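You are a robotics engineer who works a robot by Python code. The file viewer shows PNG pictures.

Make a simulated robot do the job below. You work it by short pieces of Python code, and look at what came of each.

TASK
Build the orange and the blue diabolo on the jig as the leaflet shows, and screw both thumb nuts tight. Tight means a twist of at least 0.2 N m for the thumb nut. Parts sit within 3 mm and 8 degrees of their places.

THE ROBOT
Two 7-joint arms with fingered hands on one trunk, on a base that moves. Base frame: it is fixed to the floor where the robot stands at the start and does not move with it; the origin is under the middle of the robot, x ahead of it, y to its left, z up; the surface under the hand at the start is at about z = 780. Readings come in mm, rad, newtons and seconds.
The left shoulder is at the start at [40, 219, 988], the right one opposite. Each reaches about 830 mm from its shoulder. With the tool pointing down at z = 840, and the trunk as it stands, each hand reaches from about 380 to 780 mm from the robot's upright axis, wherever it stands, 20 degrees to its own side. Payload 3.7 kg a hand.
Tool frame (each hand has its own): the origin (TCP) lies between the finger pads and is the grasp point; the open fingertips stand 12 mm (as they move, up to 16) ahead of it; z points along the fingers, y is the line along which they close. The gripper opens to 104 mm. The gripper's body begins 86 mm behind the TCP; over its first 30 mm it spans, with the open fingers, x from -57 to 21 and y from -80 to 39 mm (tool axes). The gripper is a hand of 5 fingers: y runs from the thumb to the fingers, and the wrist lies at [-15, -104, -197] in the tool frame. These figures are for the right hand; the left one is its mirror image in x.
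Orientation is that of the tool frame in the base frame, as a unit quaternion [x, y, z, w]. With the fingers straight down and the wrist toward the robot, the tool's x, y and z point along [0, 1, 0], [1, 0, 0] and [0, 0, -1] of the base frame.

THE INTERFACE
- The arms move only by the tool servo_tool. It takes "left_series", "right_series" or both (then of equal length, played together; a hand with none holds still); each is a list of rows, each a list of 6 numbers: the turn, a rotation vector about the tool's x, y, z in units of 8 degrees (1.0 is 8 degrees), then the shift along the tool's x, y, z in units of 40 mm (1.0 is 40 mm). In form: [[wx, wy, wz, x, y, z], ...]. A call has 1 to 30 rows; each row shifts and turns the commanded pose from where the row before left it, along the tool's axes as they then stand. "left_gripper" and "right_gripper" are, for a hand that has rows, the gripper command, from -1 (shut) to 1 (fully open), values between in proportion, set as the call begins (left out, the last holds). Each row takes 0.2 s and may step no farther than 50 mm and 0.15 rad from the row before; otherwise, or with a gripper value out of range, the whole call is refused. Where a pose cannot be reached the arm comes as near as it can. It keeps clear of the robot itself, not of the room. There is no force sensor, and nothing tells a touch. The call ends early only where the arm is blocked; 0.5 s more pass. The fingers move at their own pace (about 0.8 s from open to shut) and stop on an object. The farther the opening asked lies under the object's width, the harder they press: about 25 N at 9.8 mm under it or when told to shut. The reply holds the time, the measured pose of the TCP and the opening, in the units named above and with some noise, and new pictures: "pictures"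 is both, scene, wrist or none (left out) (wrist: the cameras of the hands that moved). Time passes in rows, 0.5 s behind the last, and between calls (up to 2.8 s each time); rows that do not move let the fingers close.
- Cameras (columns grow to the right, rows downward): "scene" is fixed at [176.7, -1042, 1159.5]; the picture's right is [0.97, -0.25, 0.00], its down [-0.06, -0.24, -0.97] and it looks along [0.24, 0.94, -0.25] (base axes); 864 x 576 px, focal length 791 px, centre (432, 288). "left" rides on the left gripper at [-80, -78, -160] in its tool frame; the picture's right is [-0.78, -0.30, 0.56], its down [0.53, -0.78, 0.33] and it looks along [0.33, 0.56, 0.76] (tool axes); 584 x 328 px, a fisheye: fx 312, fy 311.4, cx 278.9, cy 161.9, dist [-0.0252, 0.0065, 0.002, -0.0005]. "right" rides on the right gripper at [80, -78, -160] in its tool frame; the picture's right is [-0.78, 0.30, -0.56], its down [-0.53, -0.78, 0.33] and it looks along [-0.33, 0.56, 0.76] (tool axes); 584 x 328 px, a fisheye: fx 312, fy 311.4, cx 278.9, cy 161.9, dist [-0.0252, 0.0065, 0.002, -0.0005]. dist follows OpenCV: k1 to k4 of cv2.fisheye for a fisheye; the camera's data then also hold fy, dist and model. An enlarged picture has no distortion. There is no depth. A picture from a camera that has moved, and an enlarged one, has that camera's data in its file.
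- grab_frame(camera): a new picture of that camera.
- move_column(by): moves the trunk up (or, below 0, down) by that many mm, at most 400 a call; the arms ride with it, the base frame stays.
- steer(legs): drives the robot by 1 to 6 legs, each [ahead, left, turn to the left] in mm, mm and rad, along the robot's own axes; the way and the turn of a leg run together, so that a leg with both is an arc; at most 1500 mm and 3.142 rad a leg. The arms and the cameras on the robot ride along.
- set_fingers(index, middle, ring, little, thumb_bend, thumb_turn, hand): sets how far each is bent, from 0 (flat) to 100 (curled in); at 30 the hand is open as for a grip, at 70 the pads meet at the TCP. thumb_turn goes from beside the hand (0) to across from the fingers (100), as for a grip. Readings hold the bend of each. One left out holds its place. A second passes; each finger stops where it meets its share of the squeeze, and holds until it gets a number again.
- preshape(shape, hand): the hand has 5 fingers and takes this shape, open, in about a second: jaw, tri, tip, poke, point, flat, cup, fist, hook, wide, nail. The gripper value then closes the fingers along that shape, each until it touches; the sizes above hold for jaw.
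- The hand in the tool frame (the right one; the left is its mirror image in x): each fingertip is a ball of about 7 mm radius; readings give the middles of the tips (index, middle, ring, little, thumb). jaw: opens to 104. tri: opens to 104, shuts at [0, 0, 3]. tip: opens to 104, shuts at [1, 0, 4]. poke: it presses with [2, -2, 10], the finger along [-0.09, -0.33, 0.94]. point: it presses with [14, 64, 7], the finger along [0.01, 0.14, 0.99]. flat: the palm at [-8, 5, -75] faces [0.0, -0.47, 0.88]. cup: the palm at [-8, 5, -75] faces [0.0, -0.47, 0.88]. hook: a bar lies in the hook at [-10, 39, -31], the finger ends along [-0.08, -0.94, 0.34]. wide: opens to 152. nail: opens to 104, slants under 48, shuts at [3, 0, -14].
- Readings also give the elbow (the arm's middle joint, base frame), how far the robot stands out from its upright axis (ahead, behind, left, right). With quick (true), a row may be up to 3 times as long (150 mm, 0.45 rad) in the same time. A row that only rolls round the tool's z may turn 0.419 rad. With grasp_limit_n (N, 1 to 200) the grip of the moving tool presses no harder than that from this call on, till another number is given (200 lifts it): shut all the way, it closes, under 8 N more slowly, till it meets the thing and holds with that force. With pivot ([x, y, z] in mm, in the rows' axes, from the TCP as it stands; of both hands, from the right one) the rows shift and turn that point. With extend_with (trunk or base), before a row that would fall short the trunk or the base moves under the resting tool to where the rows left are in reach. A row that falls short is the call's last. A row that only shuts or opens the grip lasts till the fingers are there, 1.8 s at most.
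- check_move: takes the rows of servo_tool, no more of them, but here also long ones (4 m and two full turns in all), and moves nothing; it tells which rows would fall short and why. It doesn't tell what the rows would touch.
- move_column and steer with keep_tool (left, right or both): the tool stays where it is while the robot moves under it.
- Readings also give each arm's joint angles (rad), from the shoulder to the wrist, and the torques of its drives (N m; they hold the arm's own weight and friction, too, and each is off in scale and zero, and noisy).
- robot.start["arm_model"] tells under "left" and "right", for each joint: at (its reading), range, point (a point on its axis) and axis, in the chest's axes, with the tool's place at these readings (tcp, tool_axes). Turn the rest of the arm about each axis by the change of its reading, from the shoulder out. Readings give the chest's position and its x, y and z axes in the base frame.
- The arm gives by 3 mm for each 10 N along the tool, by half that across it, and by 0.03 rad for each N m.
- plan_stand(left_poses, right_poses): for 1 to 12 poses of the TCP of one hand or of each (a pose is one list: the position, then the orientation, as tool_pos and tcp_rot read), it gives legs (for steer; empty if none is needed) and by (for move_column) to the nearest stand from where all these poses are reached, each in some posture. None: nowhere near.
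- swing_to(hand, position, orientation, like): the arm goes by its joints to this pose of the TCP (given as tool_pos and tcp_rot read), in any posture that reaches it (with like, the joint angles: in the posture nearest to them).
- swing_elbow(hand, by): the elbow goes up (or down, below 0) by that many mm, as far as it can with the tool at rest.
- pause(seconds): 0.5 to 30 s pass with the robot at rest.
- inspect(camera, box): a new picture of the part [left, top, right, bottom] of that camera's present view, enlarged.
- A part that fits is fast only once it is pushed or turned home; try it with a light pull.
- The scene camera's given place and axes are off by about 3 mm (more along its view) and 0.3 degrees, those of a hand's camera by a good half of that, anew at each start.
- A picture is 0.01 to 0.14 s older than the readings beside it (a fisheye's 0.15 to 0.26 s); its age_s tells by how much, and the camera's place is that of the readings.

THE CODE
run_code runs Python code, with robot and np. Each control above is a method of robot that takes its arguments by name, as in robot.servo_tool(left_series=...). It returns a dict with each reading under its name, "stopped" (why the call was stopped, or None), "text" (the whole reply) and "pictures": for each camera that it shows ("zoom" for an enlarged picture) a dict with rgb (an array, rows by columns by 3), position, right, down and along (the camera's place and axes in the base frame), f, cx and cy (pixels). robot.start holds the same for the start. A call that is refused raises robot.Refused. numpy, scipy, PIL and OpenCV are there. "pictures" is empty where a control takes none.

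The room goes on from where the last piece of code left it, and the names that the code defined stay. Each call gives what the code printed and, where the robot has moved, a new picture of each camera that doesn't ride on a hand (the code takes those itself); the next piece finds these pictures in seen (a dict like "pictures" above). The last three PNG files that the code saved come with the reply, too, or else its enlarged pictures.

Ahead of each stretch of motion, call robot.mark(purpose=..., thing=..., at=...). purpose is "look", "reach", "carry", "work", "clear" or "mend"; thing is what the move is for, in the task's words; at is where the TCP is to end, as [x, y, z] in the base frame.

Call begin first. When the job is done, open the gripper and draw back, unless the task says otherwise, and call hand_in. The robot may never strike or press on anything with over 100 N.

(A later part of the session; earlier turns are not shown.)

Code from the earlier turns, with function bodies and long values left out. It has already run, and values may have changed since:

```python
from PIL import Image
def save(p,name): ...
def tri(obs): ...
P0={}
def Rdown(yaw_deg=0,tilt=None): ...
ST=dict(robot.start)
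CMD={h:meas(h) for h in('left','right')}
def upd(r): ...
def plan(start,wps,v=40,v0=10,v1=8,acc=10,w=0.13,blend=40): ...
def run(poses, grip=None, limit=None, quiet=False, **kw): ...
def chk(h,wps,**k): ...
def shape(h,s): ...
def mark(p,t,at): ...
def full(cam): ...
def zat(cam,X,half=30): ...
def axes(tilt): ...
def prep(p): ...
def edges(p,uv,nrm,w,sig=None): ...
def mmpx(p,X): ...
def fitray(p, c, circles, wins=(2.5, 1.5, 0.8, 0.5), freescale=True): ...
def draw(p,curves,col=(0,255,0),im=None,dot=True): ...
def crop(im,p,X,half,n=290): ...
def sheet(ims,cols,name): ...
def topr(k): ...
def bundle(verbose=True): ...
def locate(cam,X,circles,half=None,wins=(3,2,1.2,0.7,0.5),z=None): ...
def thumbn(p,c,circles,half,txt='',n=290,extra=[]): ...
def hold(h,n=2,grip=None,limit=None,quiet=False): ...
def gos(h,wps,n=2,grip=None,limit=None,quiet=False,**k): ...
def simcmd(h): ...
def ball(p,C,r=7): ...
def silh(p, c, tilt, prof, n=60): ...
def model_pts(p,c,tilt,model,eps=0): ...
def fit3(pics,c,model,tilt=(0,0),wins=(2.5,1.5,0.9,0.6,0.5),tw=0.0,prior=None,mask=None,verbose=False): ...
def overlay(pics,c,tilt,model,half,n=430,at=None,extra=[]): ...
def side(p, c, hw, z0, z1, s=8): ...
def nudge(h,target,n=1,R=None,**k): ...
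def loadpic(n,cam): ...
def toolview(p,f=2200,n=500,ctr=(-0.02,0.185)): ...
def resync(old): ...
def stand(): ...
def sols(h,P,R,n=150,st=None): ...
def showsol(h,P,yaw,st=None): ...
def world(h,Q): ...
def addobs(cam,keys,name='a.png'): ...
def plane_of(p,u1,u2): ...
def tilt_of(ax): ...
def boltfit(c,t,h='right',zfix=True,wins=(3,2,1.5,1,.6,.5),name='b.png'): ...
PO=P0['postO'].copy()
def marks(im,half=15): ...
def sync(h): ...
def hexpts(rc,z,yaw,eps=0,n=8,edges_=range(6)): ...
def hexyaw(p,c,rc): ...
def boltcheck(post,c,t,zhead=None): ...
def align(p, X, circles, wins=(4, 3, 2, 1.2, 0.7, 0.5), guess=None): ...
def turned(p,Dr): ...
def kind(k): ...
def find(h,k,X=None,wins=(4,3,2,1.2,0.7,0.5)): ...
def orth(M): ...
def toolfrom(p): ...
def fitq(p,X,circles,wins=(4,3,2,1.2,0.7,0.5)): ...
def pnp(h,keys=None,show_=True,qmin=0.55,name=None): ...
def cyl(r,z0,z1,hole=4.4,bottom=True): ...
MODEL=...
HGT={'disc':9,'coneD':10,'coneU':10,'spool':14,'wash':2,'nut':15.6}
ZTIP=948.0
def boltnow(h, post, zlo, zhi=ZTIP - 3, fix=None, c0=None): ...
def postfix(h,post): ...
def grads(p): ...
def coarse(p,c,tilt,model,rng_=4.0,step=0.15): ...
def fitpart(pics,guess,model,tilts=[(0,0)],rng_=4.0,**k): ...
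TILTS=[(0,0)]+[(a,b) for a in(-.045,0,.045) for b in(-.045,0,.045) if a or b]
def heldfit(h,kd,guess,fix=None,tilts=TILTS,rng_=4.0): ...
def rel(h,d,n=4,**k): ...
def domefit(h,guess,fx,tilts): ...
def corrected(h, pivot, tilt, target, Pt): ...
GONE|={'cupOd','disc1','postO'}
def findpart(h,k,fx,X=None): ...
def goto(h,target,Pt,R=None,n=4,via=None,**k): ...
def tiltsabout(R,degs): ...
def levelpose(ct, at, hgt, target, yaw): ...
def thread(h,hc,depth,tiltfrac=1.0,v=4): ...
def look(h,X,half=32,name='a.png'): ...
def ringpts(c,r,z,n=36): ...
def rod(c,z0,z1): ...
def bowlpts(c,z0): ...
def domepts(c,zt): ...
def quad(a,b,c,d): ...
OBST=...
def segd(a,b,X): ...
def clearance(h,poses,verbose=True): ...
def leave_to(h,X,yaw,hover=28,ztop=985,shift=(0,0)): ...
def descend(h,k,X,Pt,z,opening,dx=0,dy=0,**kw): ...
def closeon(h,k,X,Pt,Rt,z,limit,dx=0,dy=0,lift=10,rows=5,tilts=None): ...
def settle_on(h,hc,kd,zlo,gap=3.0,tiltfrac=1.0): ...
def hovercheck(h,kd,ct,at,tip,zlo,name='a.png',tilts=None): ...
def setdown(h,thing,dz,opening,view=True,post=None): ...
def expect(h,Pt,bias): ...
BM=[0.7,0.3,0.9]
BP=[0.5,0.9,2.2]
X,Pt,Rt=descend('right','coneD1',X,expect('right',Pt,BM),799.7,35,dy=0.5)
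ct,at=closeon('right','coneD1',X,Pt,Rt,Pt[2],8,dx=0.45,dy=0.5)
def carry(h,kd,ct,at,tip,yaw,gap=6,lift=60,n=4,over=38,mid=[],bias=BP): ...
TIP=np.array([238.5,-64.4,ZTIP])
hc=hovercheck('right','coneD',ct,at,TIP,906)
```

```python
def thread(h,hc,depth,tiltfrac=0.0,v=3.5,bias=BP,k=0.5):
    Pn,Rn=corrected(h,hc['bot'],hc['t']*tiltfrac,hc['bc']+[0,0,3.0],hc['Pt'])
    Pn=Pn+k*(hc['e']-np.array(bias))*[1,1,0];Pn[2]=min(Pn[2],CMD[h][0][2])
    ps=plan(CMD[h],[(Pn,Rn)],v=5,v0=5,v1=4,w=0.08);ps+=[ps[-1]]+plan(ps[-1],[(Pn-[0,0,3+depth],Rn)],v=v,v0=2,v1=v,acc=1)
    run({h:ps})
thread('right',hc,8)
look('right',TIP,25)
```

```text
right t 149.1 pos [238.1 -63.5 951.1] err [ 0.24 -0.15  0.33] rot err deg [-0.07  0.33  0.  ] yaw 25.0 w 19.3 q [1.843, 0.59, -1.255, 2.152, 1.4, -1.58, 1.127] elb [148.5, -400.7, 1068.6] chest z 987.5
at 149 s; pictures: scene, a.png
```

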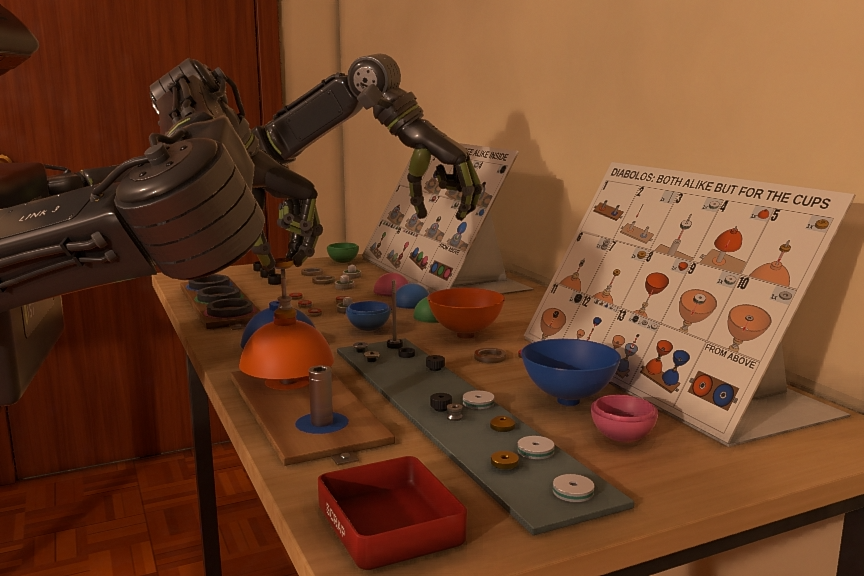

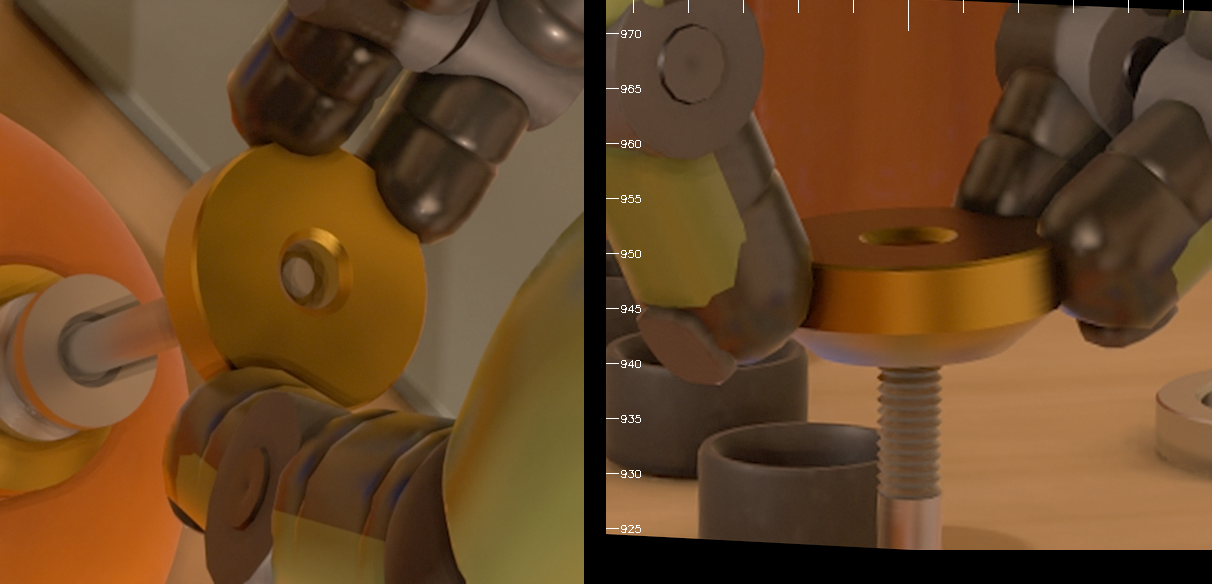

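```python
setdown('right','brass cone (cone down)',37,42)
a=side(zat('scene',TIP-[0,0,45],50),TIP,40,860,955,6)
CU=np.r_[P0['cupOu'][:2],843.]
mark('reach','orange cup (mouth up)',CU)
shape('left','wide')
sync('right');sync('left');Pr,Rr=CMD['right']
pr=plan(CMD['right'],[(np.r_[Pr[:2],990],Rr,20),([400,-270,1010],Rdown(10))],v=40)
Rl=Rdown(-20);G=CU-5.5*Rl[:,0]
pl_=plan(CMD['left'],[(G+[0,0,70],Rl),(G+[0,0,22],Rl)],v=20,v0=6,acc=5,v1=5)
clearance('left',pl_)
n=max(len(pr),len(pl_)+4)
run({'right':pr,'left':pl_+[pl_[-1]]*(n-len(pl_))},grip={'left':134})
print(ST['left_fingertips'],ST['left_bend'])
Pt,Rt,fx=pnp('left')
sheet([side(zat('scene',CU+[0,0,20],80),CU,105,775,930,5),a],2,'a.png');save(full('left'),'b.png')
```

```text
right t 151.8 pos [237.4 -63.6 914.7] err [-0.46 -0.25  0.93] rot err deg [-0.04  0.17  0.16] yaw 25.2 w 40.4 q [1.77, 0.607, -1.302, 2.22, 1.306, -1.545, 1.171] elb [150.8, -404.4, 1049.0] chest z 987.5
left wide 148.1 [15.0, 18.0, 18.0, 10.0, 0.0, 100.0] [[-5.7, 82.9, -13.4], [10.6, 79.9, -10.9], [29.4, 76.2, -13.7], [45.3, 71.2, -30.0], [0.8, -81.8, -13.1]]
clearance [(('base', 'cupOu'), 99), (('base', 'bolt1'), 100), (('cam', 'bolt1'), 113), (('stalk', 'bolt1'), 122)] elbow [193. 286. 979.] q [ 1.51  0.33 -1.16  1.02  1.13 -1.26  0.29]
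right t 156.2 pos [ 398.9 -270.6 1008.3] err [-1.1 -0.6 -1.7] rot err deg [ 0.18 -0.15  0.14] yaw 10.1 w 40.4 q [1.843, 0.838, -1.232, 1.525, 1.408, -1.552, 0.504] elb [103.1, -460.7, 1052.4] chest z 986.7
left t 156.2 pos [524.3  85.5 863.7] err [ 1.77  0.78 -1.3 ] rot err deg [-0.22 -0.29  0.05] yaw -19.9 w 134.7 q [1.504, 0.337, -1.131, 1.031, 1.112, -1.264, 0.284] elb [190.2, 285.4, 973.9] chest z 986.7
[[-6.2, 74.2, -6.8], [10.7, 74.1, -5.4], [28.1, 75.3, -9.7], [43.2, 68.3, -28.3], [-0.2, -75.0, -6.2]] [21.0, 22.0, 20.0, 14.0, 0.0, 100.0]
pnp ['disc2', 'nut1'] true TCP [524.3   85.27 864.08] -cmd [ 1.77  0.56 -0.92] sd [0.5  0.48 1.44] rot [ 0.02 -0.01  0.16] res 0.03230391282180811
at 156 s; pictures: scene, b.png
```

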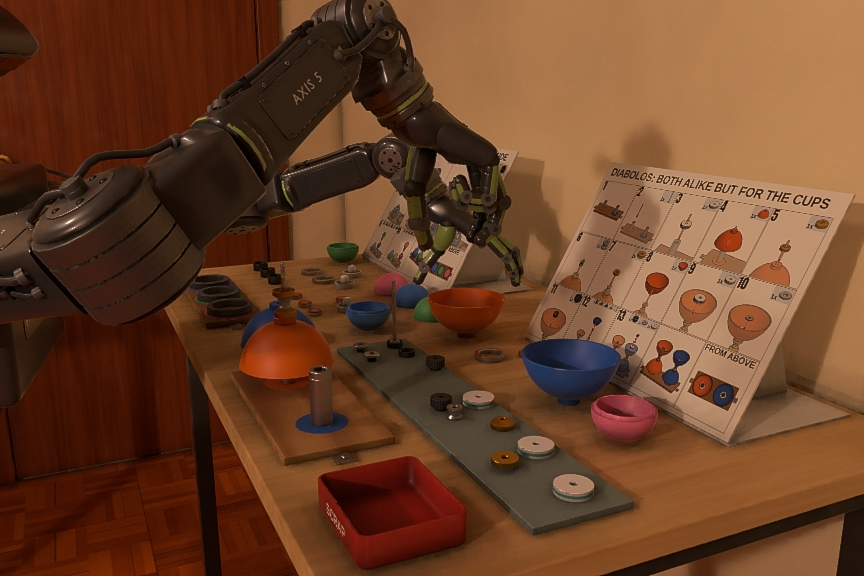

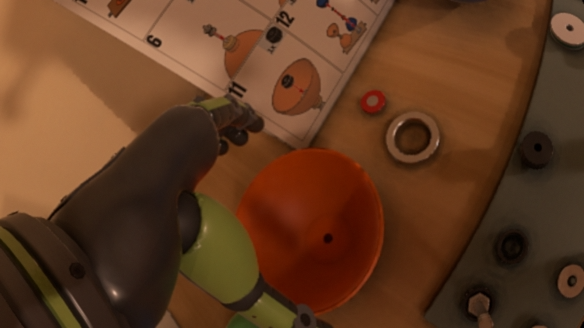

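```python
Image.fromarray(side(zat('scene',CU+[0,0,20],80),CU,105,775,930,5)).save('a.png')
MODEL['bowl']=[dict(t='c',r=60,z=0,n=120),dict(t='c',r=57.3,z=0,n=80),dict(t='c',r=3.4,z=-49,n=24,cam='hand'),dict(t='c',r=14,z=-62,arc='near',n=24,cam='scene'),dict(t='s',r=14,z0=-61,z1=-57,n=5,cam='scene')]
HGT['bowl']=62
def bowlfit(h,guess,fx,tilts=[(0,0)],name='b.png',rng_=5):
    pa=fx(zat(h,guess-[0,0,10],72));pb=zat('scene',guess-[0,0,32],52)
    c,t,q=fitpart([pa,pb],guess,MODEL['bowl'],tilts,rng_=rng_)
    sheet(overlay([pa,pb],c,t,MODEL['bowl'],70,at=c-[0,0,22],n=600),2,name);return c,t,q
c,t,q=bowlfit('left',CU,fx);print(c,np.degrees(t),q,Rt.T@(c-Pt))
```

```text
[524.07  90.06 842.68] [0.22 0.02] [0.41, 0.46, 0.17] [ 4.41 -1.97 21.39]
at 156 s; pictures: a.png, b.png
```

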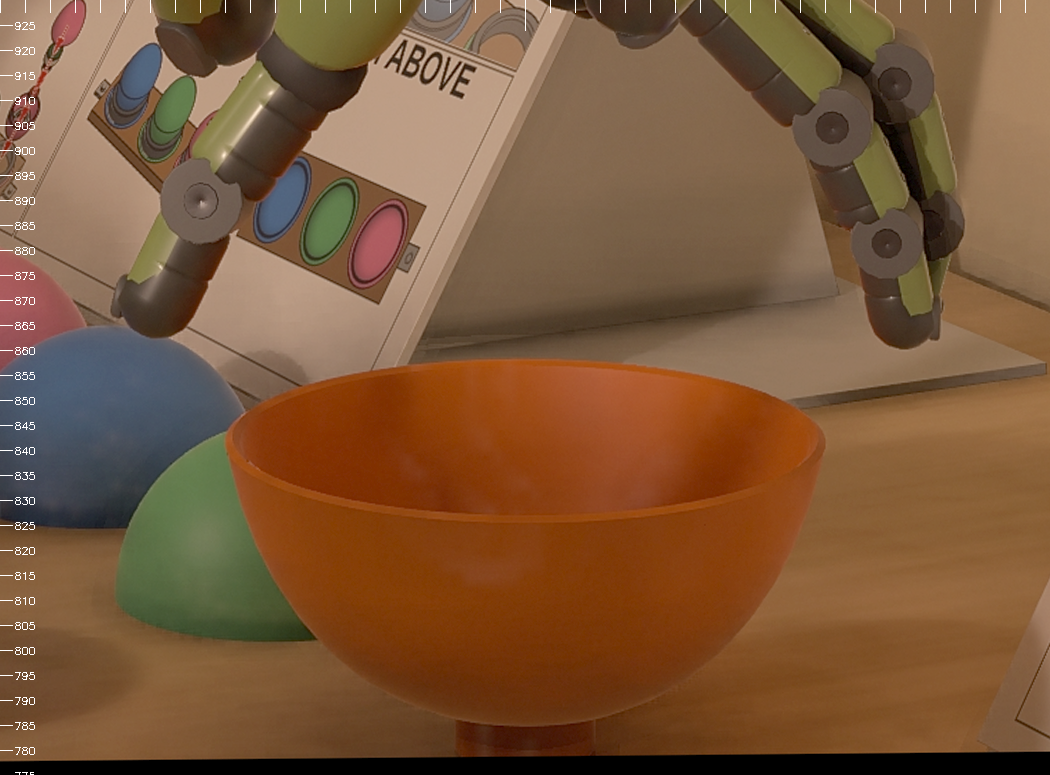

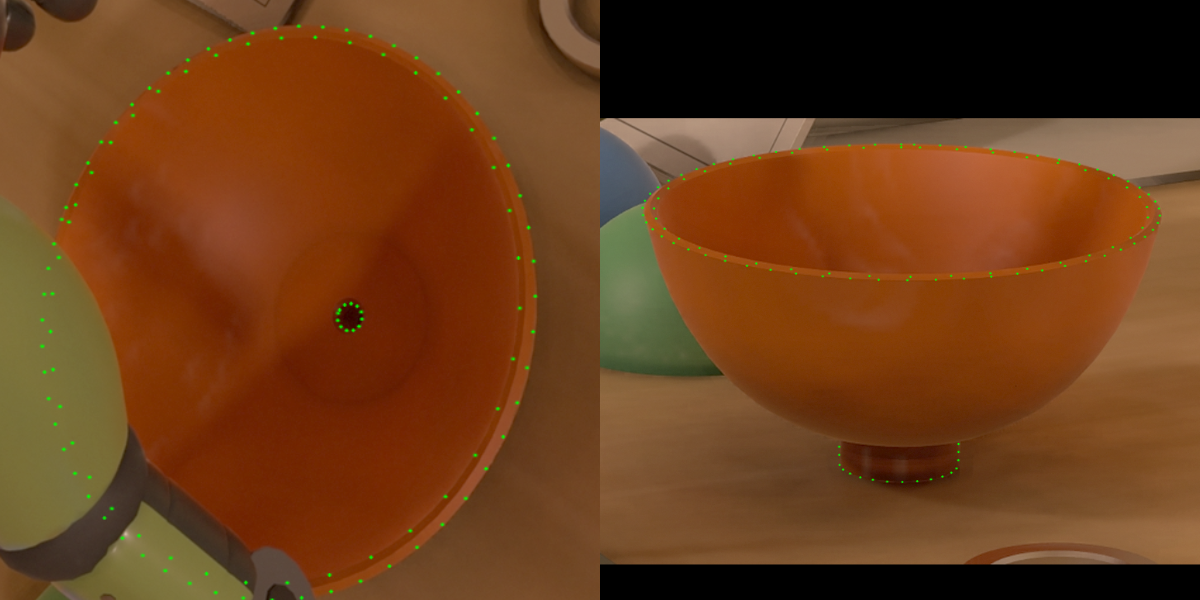

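```python
CU=np.array([524.1,90.1,842.8])
upd(robot.set_fingers(index=16,middle=17,ring=17,thumb_bend=30,thumb_turn=100,hand='left'))
print(ST['left_fingertips'],ST['left_bend'],ST['left_width'])
Image.fromarray(side(zat('scene',CU+[0,0,20],80),CU,105,820,930,5)).save('c.png')
```

```text
[[-8.4, 71.1, -4.7], [11.9, 72.9, 0.2], [29.3, 75.6, -6.8], [43.0, 69.4, -27.8], [-0.7, -59.6, 2.2]] [23.0, 22.0, 19.0, 13.0, 31.0, 97.0] 115.7
at 157 s; pictures: scene, c.png
```

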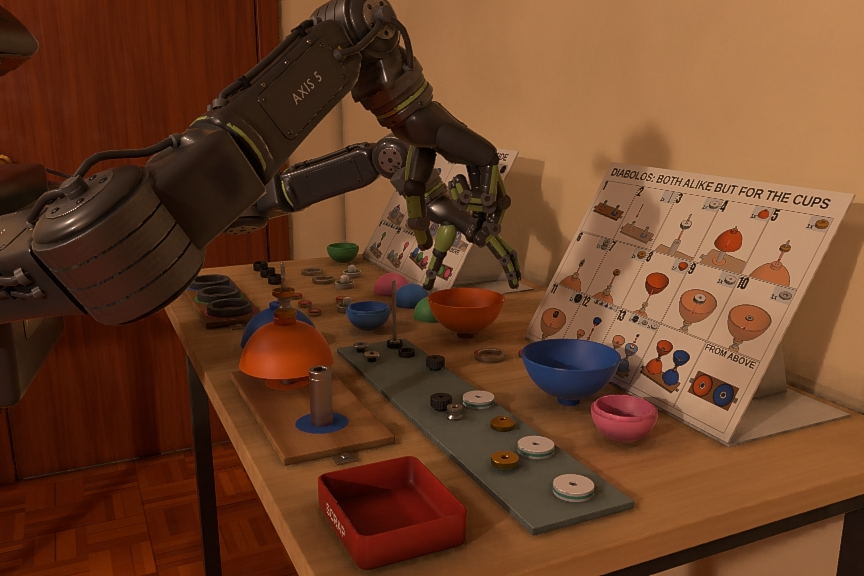

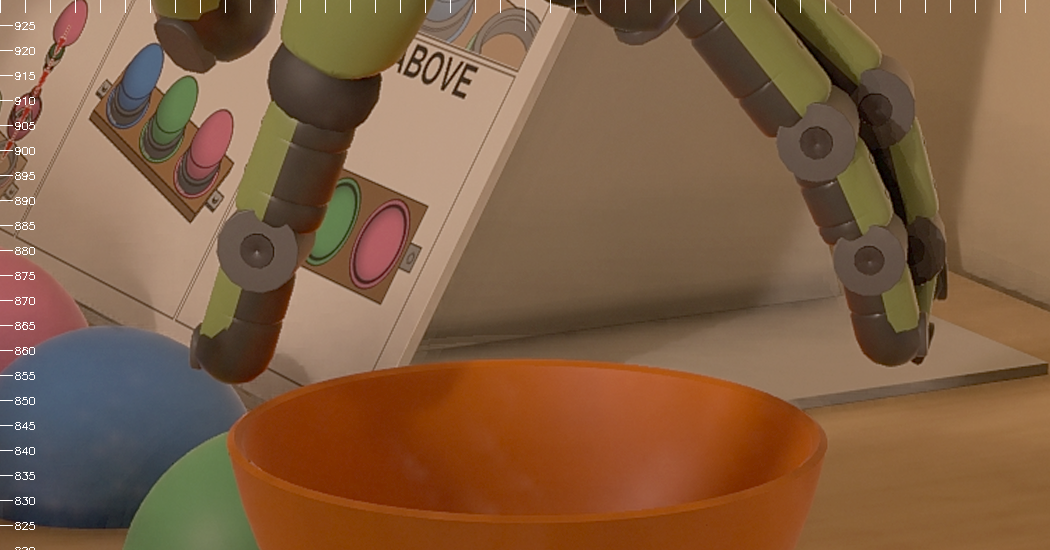

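```python
G=CU-5.5*Rl[:,0]-3.0*Rl[:,1]+[0,0,-10]
goto('left',G,expect('left',Pt,[1.0,0.2,0.3]),via=18,grip=140,v=8,v0=3,v1=3,acc=2)
print(ST['left_fingertips'],ST['left_shape'])
Pt,Rt,fx=pnp('left');c,t,q=bowlfit('left',CU,fx);print(c,np.degrees(t),q,Rt.T@(c-Pt))
Image.fromarray(side(zat('scene',CU+[0,0,0],80),CU,105,790,900,5)).save('c.png')
```

```text
left t 159.8 pos [519.7  85.6 833.3] err [ 1.61 -0.01  0.31] rot err deg [-0.22 -0.29  0.05] yaw -19.9 w 139.9 q [1.442, 0.367, -1.138, 1.094, 1.08, -1.227, 0.316] elb [189.5, 294.3, 956.7] chest z 986.7
[[-5.8, 77.2, -8.6], [10.4, 77.0, -7.6], [27.1, 77.3, -12.2], [44.1, 72.4, -33.1], [0.2, -78.0, -9.0]] wide
pnp ['nut1'] true TCP [519.68  86.09 832.6 ] -cmd [ 1.59  0.48 -0.39] sd [0.72 1.1  1.78] rot [ 0.   -0.01  0.04] res 0.007734110797647631
[524.17  89.43 842.77] [0.23 0.13] [0.27, 0.46, 0.27] [  4.67   3.13 -10.16]
at 160 s; pictures: scene, b.png, c.png
```

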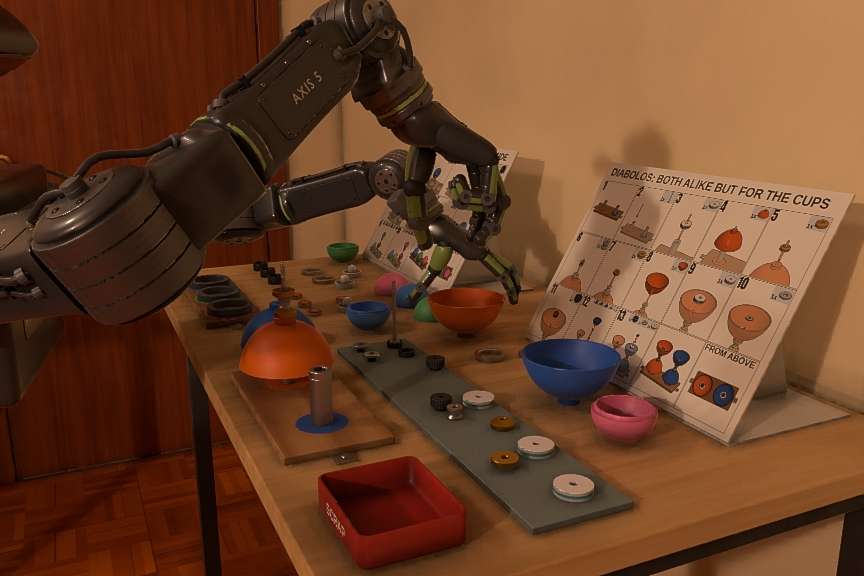

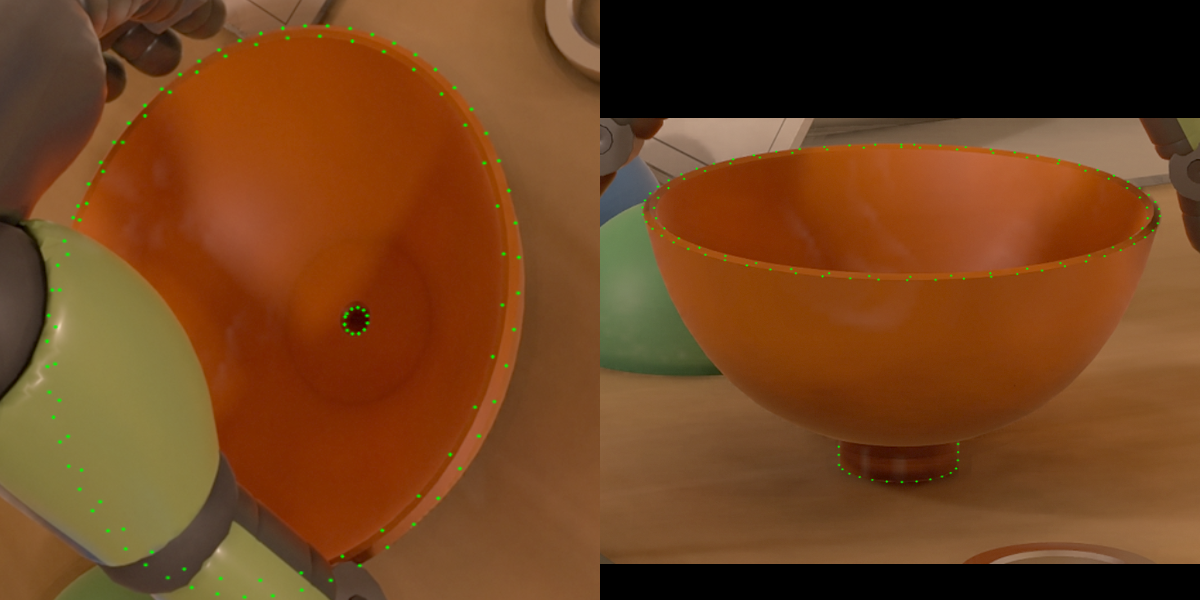

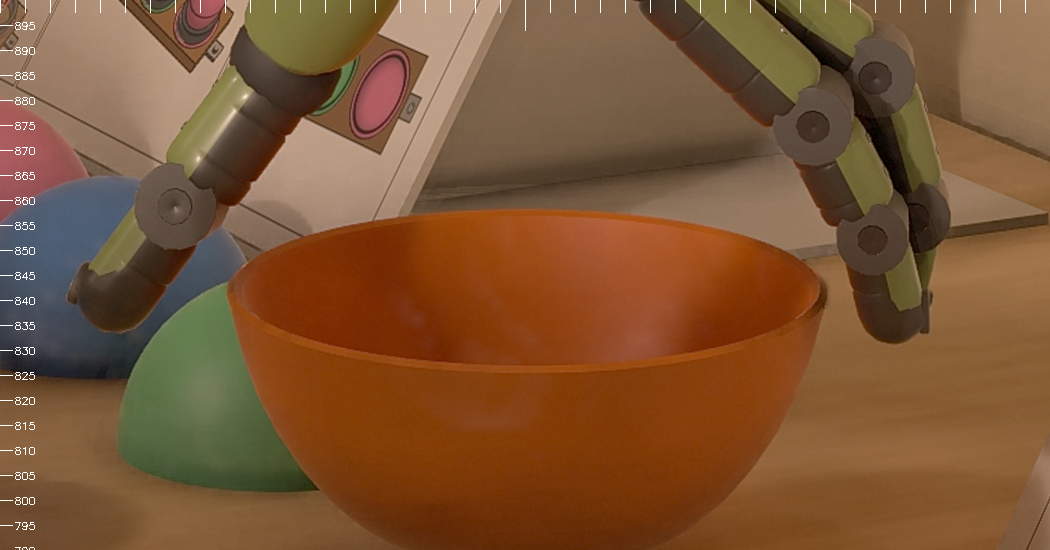

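```python
hold('left',6,grip=0,limit=7)
print(ST['left_fingertips'],ST['left_bend'])
Pt,Rt,fx=pnp('left');c,t,q=bowlfit('left',CU,fx,TILTS);print(c,np.degrees(t),q,Rt.T@(c-Pt))
Image.fromarray(side(zat('scene',CU+[0,0,0],80),CU,105,775,900,5)).save('c.png')
```

```text
left t 162.2 pos [518.7  86.9 833.5] err [0.61 1.29 0.51] rot err deg [-0.22 -0.29  0.05] yaw -19.9 w 111.2 q [1.443, 0.367, -1.138, 1.091, 1.082, -1.229, 0.316] elb [187.2, 297.0, 956.6] chest z 986.7
[[-5.4, 66.0, 0.1], [10.5, 60.9, 2.2], [26.9, 58.6, 0.3], [43.9, 54.6, -18.3], [-1.3, -66.7, -1.9]] [26.0, 29.0, 31.0, 33.0, 16.0, 97.0]
pnp ['nut1'] true TCP [519.31  86.02 833.48] -cmd [1.22 0.41 0.49] sd [0.73 1.1  1.78] rot [-0.01 -0.    0.04] res 0.005839707006199291
[521.14  91.3  843.19] [ 0.42 -0.23] [0.16, 0.42, 0.02] [ 5.57 -0.02 -9.72]
at 162 s; pictures: scene, b.png, c.png
```

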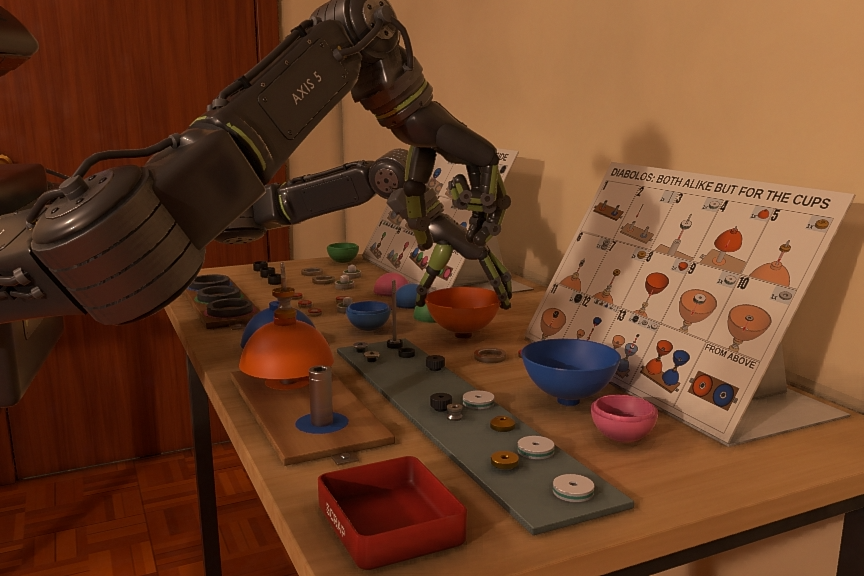

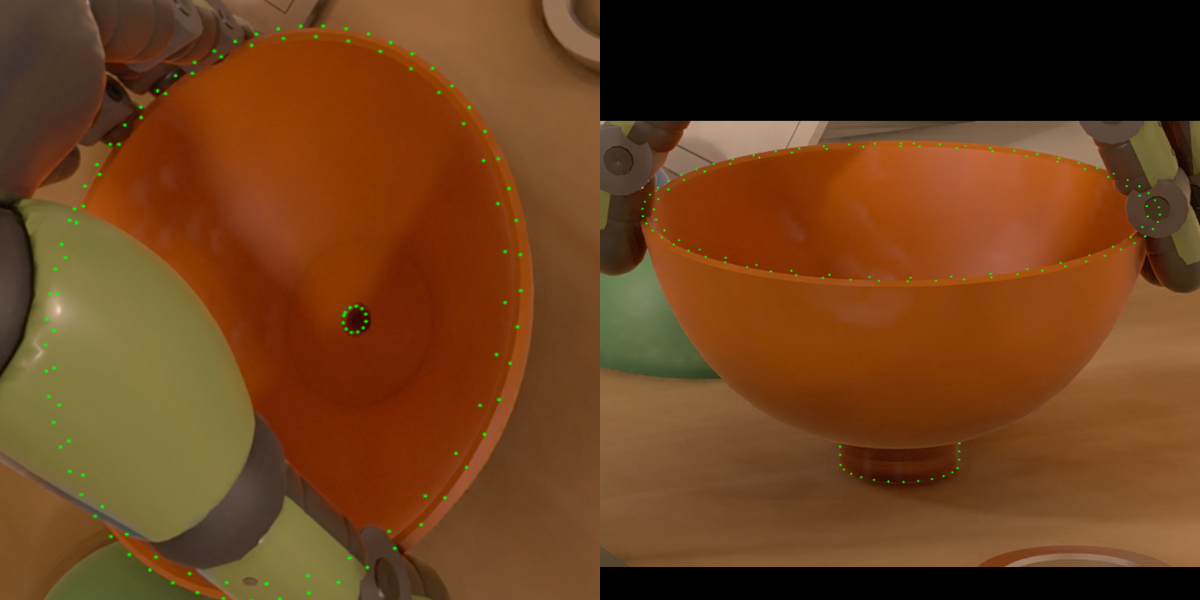

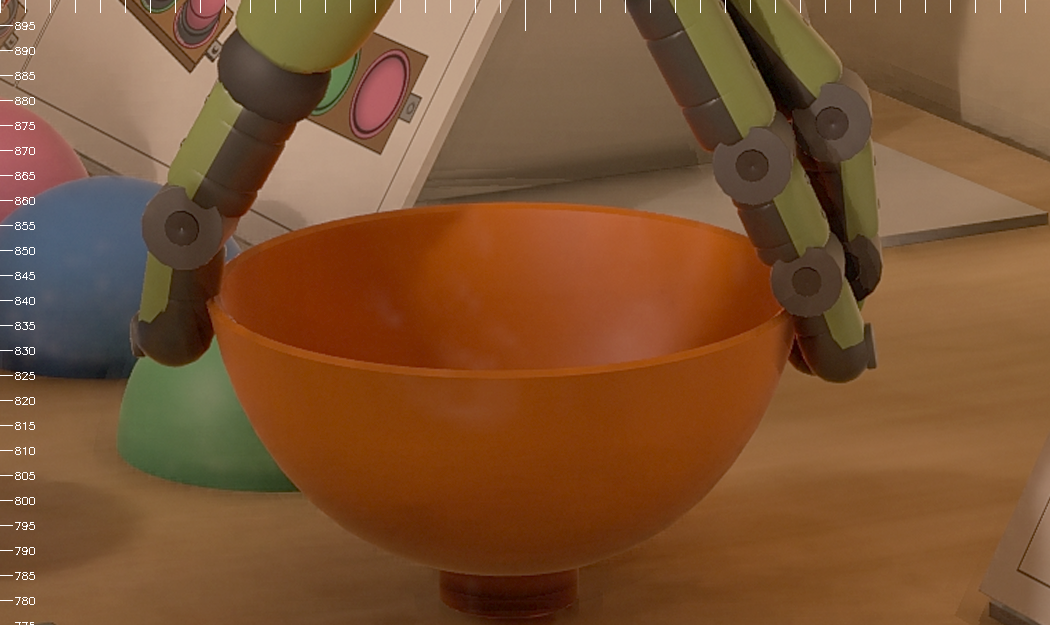

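```python
MODEL['bowl']=[dict(t='c',r=60,z=0,n=140),dict(t='c',r=57.6,z=0,n=60,cam='scene'),dict(t='c',r=3.6,z=-48,n=24,cam='hand'),dict(t='c',r=14,z=-62,arc='near',n=24,cam='scene'),dict(t='s',r=14,z0=-61,z1=-57,n=5,cam='scene')]
T2=[(a,b) for a in(-.04,-.02,0,.02,.04) for b in(-.03,0,.03)]
mark('carry','orange cup (mouth up)',PO+[0,0,110])
rel('left',[0,0,9],n=5,v=5,v0=3,v1=5,acc=2)
print(ST['left_fingertips'],ST['left_bend'])
Pt,Rt,fx=pnp('left');c,t,q=bowlfit('left',c+[0,0,8],fx,T2);print(c,np.degrees(t),q,Rt.T@(c-Pt))
Image.fromarray(side(zat('scene',CU+[0,0,0],80),CU,105,775,900,5)).save('c.png')
```

```text
left t 164.1 pos [519.9  87.8 841.1] err [ 1.81  2.19 -0.89] rot err deg [ 0.    0.   -0.11] yaw -20.1 w 112.0 q [1.464, 0.367, -1.157, 1.087, 1.101, -1.23, 0.318] elb [189.8, 300.1, 965.4] chest z 988.0
[[-5.8, 64.1, -0.1], [11.6, 60.3, 2.8], [27.3, 56.6, -0.1], [43.9, 54.6, -18.3], [-0.7, -67.5, -1.9]] [26.0, 29.0, 32.0, 33.0, 11.0, 97.0]
pnp ['nut1'] true TCP [519.26  85.93 841.61] -cmd [ 1.17  0.32 -0.38] sd [0.73 1.08 1.8 ] rot [-0.02  0.    0.03] res 0.005405479919957656
[518.71  91.45 851.57] [ 2.29 -1.27] [0.26, 0.38, 0.23] [ 4.99 -2.37 -9.98]
at 164 s; pictures: scene, b.png, c.png
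```

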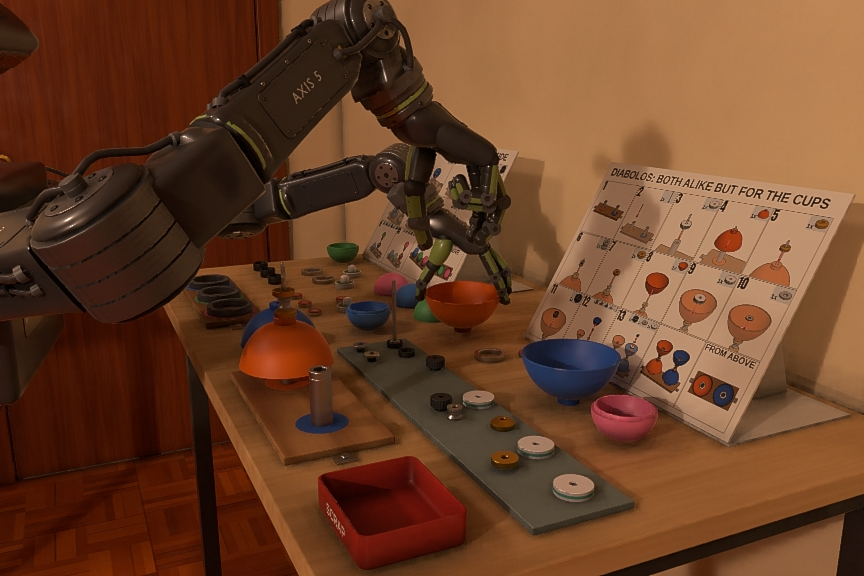

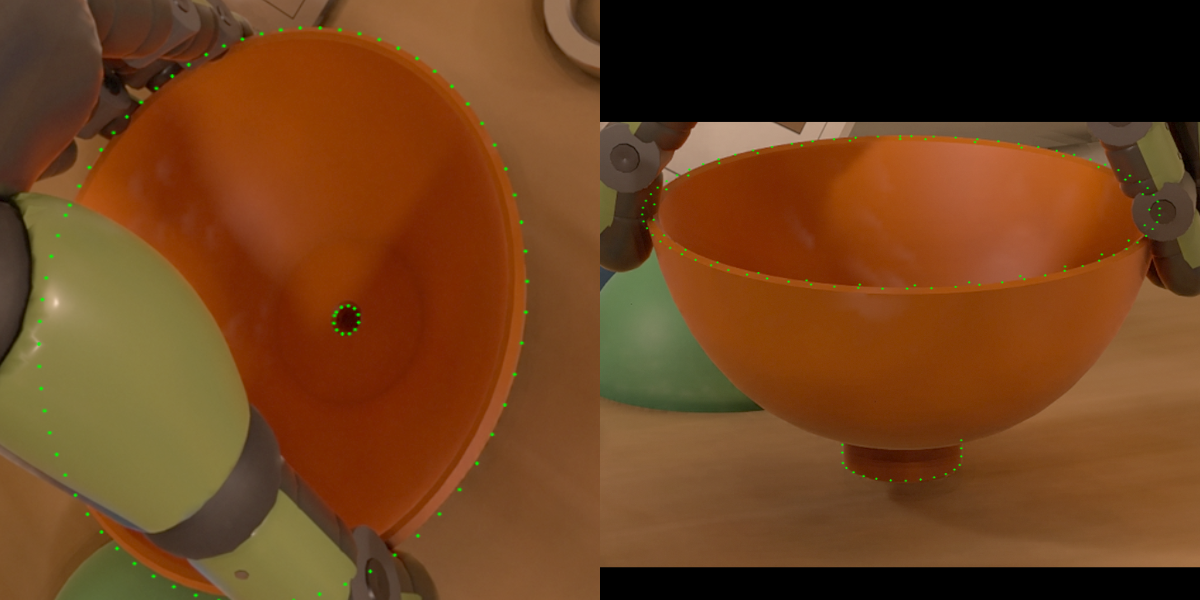

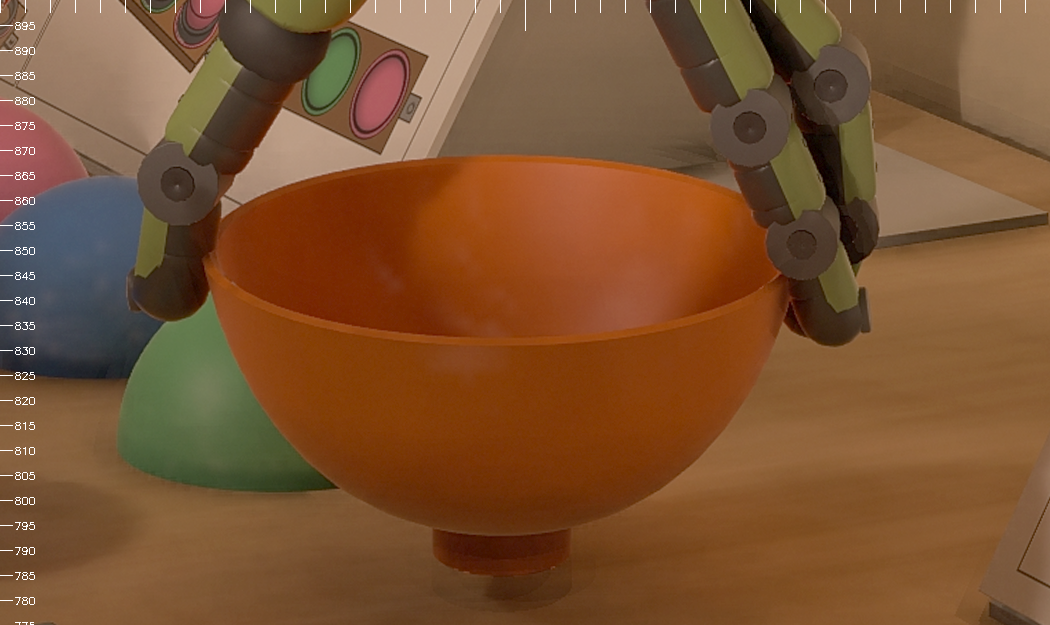

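```python
def bowlfit(h,guess,fx,tilts=[(0,0)],name='b.png',rng_=5):
    pa=fx(zat(h,guess-[0,0,10],72));pb=zat('scene',guess-[0,0,30],54)
    mS=[m for m in MODEL['bowl'] if m.get('cam')!='hand']
    best=None
    for tl in tilts:
        u,s=coarse(pb,guess,tl,mS,rng_,0.25)
        if best is None or s>best[0]: best=(s,tl,u)
    _,tl,u=best
    hole=[dict(t='c',r=3.6,z=-48,n=30),dict(t='c',r=60,z=0,n=60)]
    u2,s2=coarse(pa,guess,tl,hole,rng_,0.25);X,res=tri([(pa,u2),(pb,u)])
    c,t,q=fit3([pa,pb],X,MODEL['bowl'],tilt=tl,wins=(1.5,1.0,0.8,0.6,0.5))
    sheet(overlay([pa,pb],c,t,MODEL['bowl'],70,at=c-[0,0,22],n=600),2,name);return c,t,q+[round(res.max(),2)]
def grid(t0,step=0.015,n=2): return [(t0[0]+a*step,t0[1]+b*step) for a in range(-n,n+1) for b in range(-n,n+1)]
c,t,q=bowlfit('left',c,fx,grid((0.055,-0.02)));print(c,np.degrees(t),q,Rt.T@(c-Pt))
v1=toolview(zat('left',c,72),ctr=(0.15,0.2),n=500,f=600)
hold('left',6,quiet=True)
Pt,Rt,fx=pnp('left');c,t,q=bowlfit('left',c,fx,grid(t,0.01,1));print(c,np.degrees(t),q,Rt.T@(c-Pt),ST['left_fingertips'])
v2=toolview(zat('left',c,72),ctr=(0.15,0.2),n=500,f=600)
sheet([v1,v2,np.clip(4*np.abs(v1.astype(int)-v2),0,255).astype(np.uint8)],3,'c.png')
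```

```text
[519.57  91.27 850.98] [ 3.03 -1.02] [0.21, 0.54, np.float64(0.17)] [ 5.11 -1.5  -9.38]
pnp ['nut1'] true TCP [519.28  85.99 841.57] -cmd [ 1.19  0.38 -0.42] sd [0.73 1.08 1.8 ] rot [-0.02  0.    0.04] res 0.005212899814907246
[518.97  91.75 850.72] [ 3.13 -1.03] [0.29, 0.49, np.float64(0.25)] [ 5.3  -2.23 -9.16] [[-5.8, 64.1, -0.1], [11.6, 60.3, 2.8], [27.3, 56.6, -0.1], [43.9, 54.6, -18.3], [-0.7, -67.5, -1.9]]
at 165 s; pictures: scene, b.png, c.png
```

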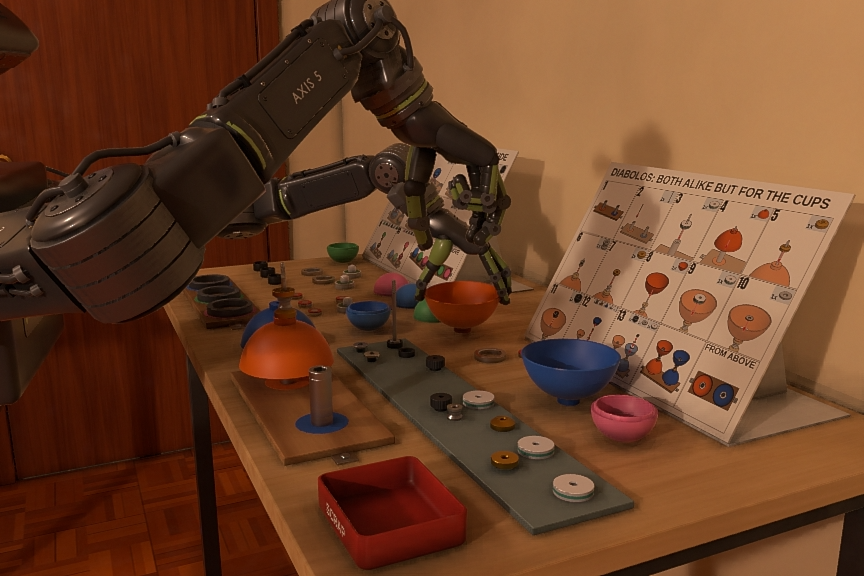

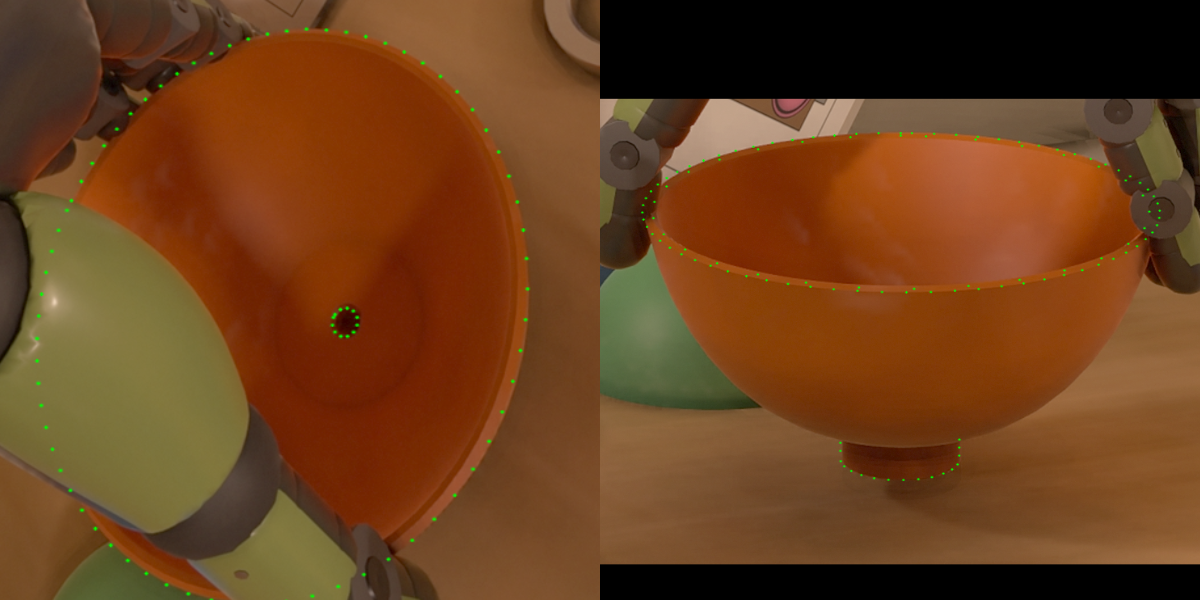

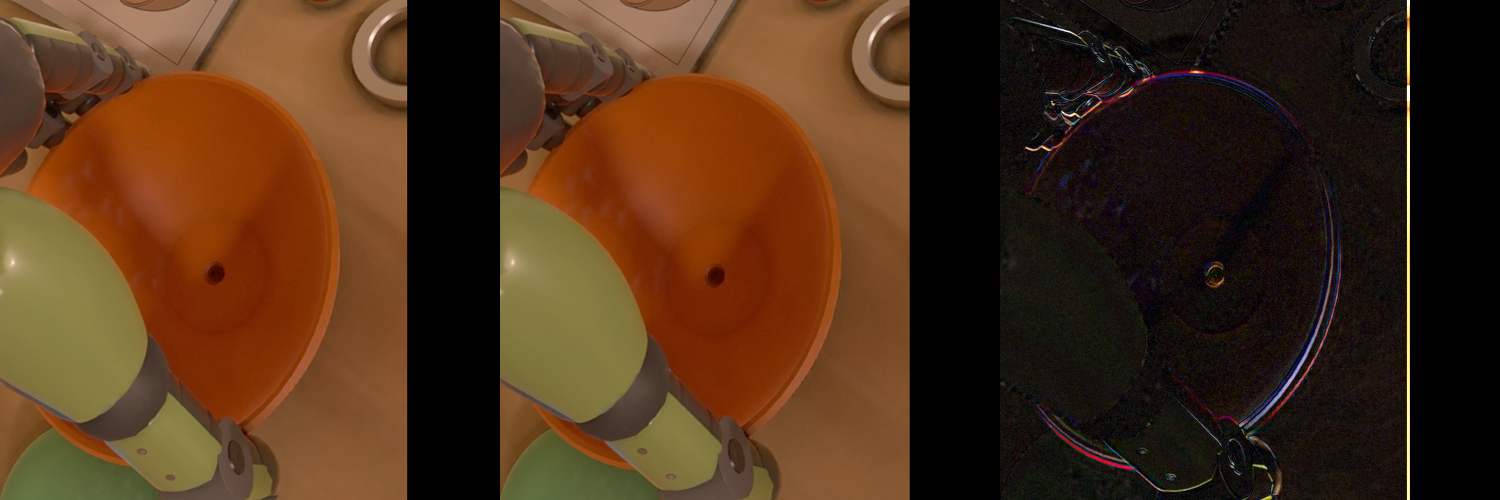

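```python
GONE|={'cupOu'};OBST.pop('cupOu')
ct=Rt.T@(c-Pt);at=Rt.T@axes(t)[:,2]
Pn,Rn=levelpose(ct,at,62,TIP+[0,0,7],-38);Pn=Pn-[1.0,0,0.6];P,R=CMD['left']
wps=[(P+[-8,0,150],R,60),(Pn+[60,35,32],Rn,45),(Pn+[0,0,26],Rn,14),(Pn,Rn)]
print(chk('left',wps));clearance('left',plan(CMD['left'],wps))
gos('left',wps,n=4,v=32,v0=6,v1=3,acc=5);print(ST['left_fingertips'])
Pt,Rt,fx=pnp('left');c,t,q=bowlfit('left',Pt+Rt@ct,fx,grid((0,0),0.015,2));print(c,np.degrees(t),q,Rt.T@(c-Pt))
pb=zat('scene',TIP,30)
bc,bt,q=fit3([pb],TIP,[dict(t='s',r=3,z0=-33,z1=-21,n=20),dict(t='s',r=2.8,z0=-19,z1=-3,n=25)],prior=[.02,20,50,300,100]);print(bc,np.degrees(bt),q)
print('OFFSET',c-62*axes(t)[:,2]-bc)
Image.fromarray(side(pb,TIP,25,905,970,10)).save('c.png')
```

```text
every row is in reach
left fingertips at the last pose, as now bent (base frame): [[283.0, -114.0, 1008.0], [290.0, -99.0, 1004.0], [297.0, -84.0, 1006.0], [305.0, -69.0, 1023.0], [183.0, -29.0, 1008.0]]
clearance [(('base', 'bolt1'), 89), (('cam', 'bolt1'), 98), (('stalk', 'bolt1'), 107), (('elbow', 'cupBd'), 127)] elbow [ 192.  264. 1049.] q [ 1.73  0.26 -1.    1.85  1.4  -1.69  0.92]
left t 170.4 pos [ 237.   -70.6 1008.4] err [ 1.29 -0.21  0.83] rot err deg [-0.13  0.05  0.11] yaw -37.9 w 111.1 q [1.737, 0.264, -0.991, 1.854, 1.4, -1.689, 0.915] elb [189.7, 264.2, 1048.4] chest z 986.7
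[[-5.8, 64.1, -0.1], [10.0, 60.0, 3.5], [27.3, 56.6, -0.1], [43.9, 54.6, -18.3], [-0.7, -67.5, -1.9]]
pnp ['disc2', 'disc3', 'disc4', 'coneD2', 'spool2', 'nut2', 'postB'] true TCP [ 236.63  -71.01 1008.61] -cmd [ 0.93 -0.62  1.04] sd [0.4  0.33 0.78] rot [0.25 0.15 0.14] res 0.21049835355367463
[ 237.94  -65.24 1016.9 ] [-0.89 -0.31] [0.37, 0.4, np.float64(0.24)] [ 4.86 -2.48 -8.59]
[238.51 -64.4  948.  ] [0.   0.02] [0.56]
OFFSET [-0.24 -1.8   6.91]
at 170 s; pictures: scene, b.png, c.png
```

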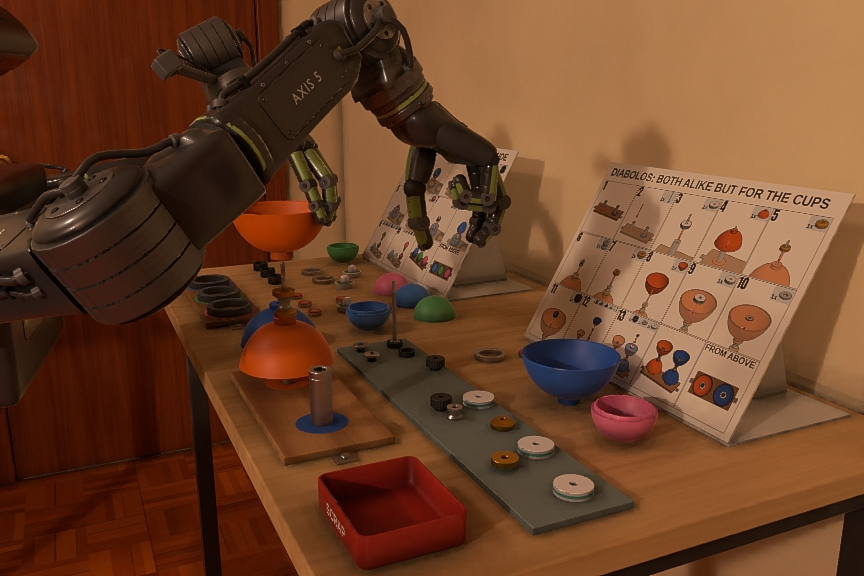

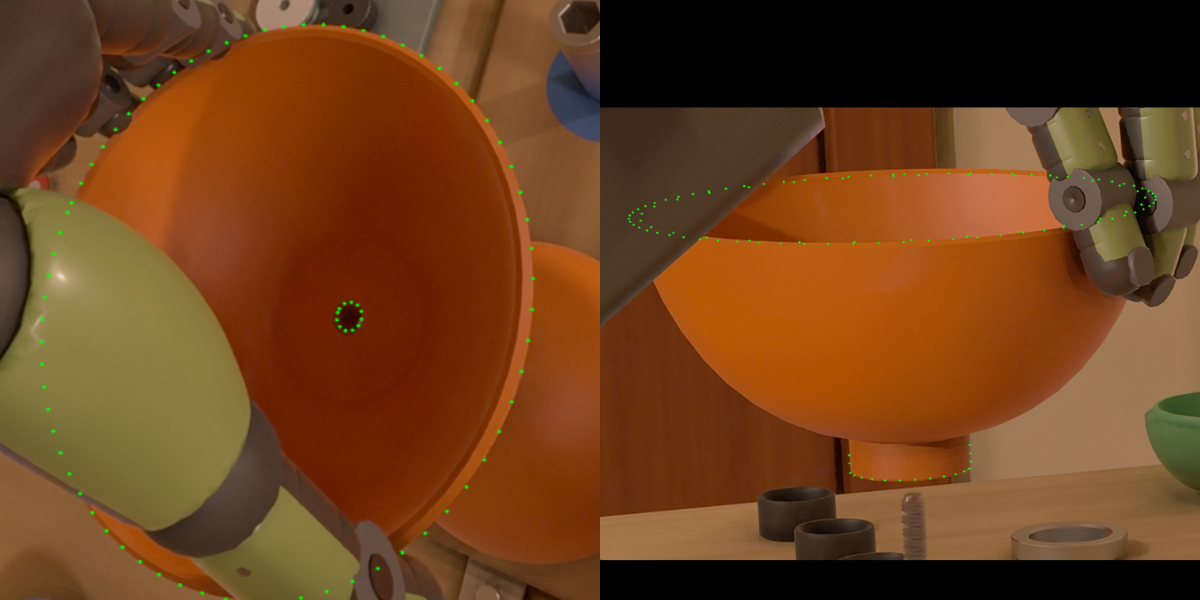

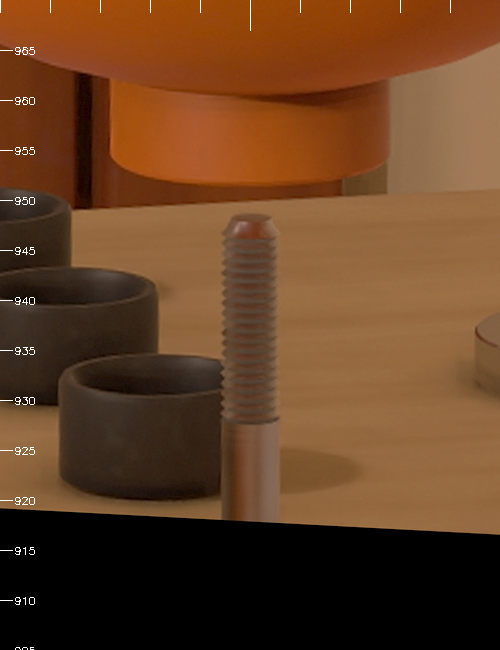

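```python
P,R=CMD['left'];Pn=P+[0,1.4,-3.5]
run({'left':[(Pn,R),(Pn,R)]+plan((Pn,R),[(Pn-[0,0,10],R)],v=3,v0=2,v1=3,acc=1)})
pb=zat('scene',TIP+[0,0,20],55);sheet([toolview(zat('left',c,72),ctr=(0.15,0.2),n=500,f=600),side(pb,TIP,66,905,1020,4.3)],2,'a.png');print(ST['left_fingertips'])
```

```text
left t 171.9 pos [236.8 -68.3 993.5] err [ 1.09  0.69 -0.57] rot err deg [-0.13  0.05  0.11] yaw -37.9 w 111.1 q [1.705, 0.279, -1.005, 1.887, 1.379, -1.674, 0.922] elb [190.8, 268.5, 1038.5] chest z 986.7
[[-5.8, 64.1, -0.1], [10.0, 60.0, 3.5], [27.3, 56.6, -0.1], [43.9, 54.6, -18.3], [-0.7, -67.5, -1.9]]
at 172 s; pictures: scene, a.png
```

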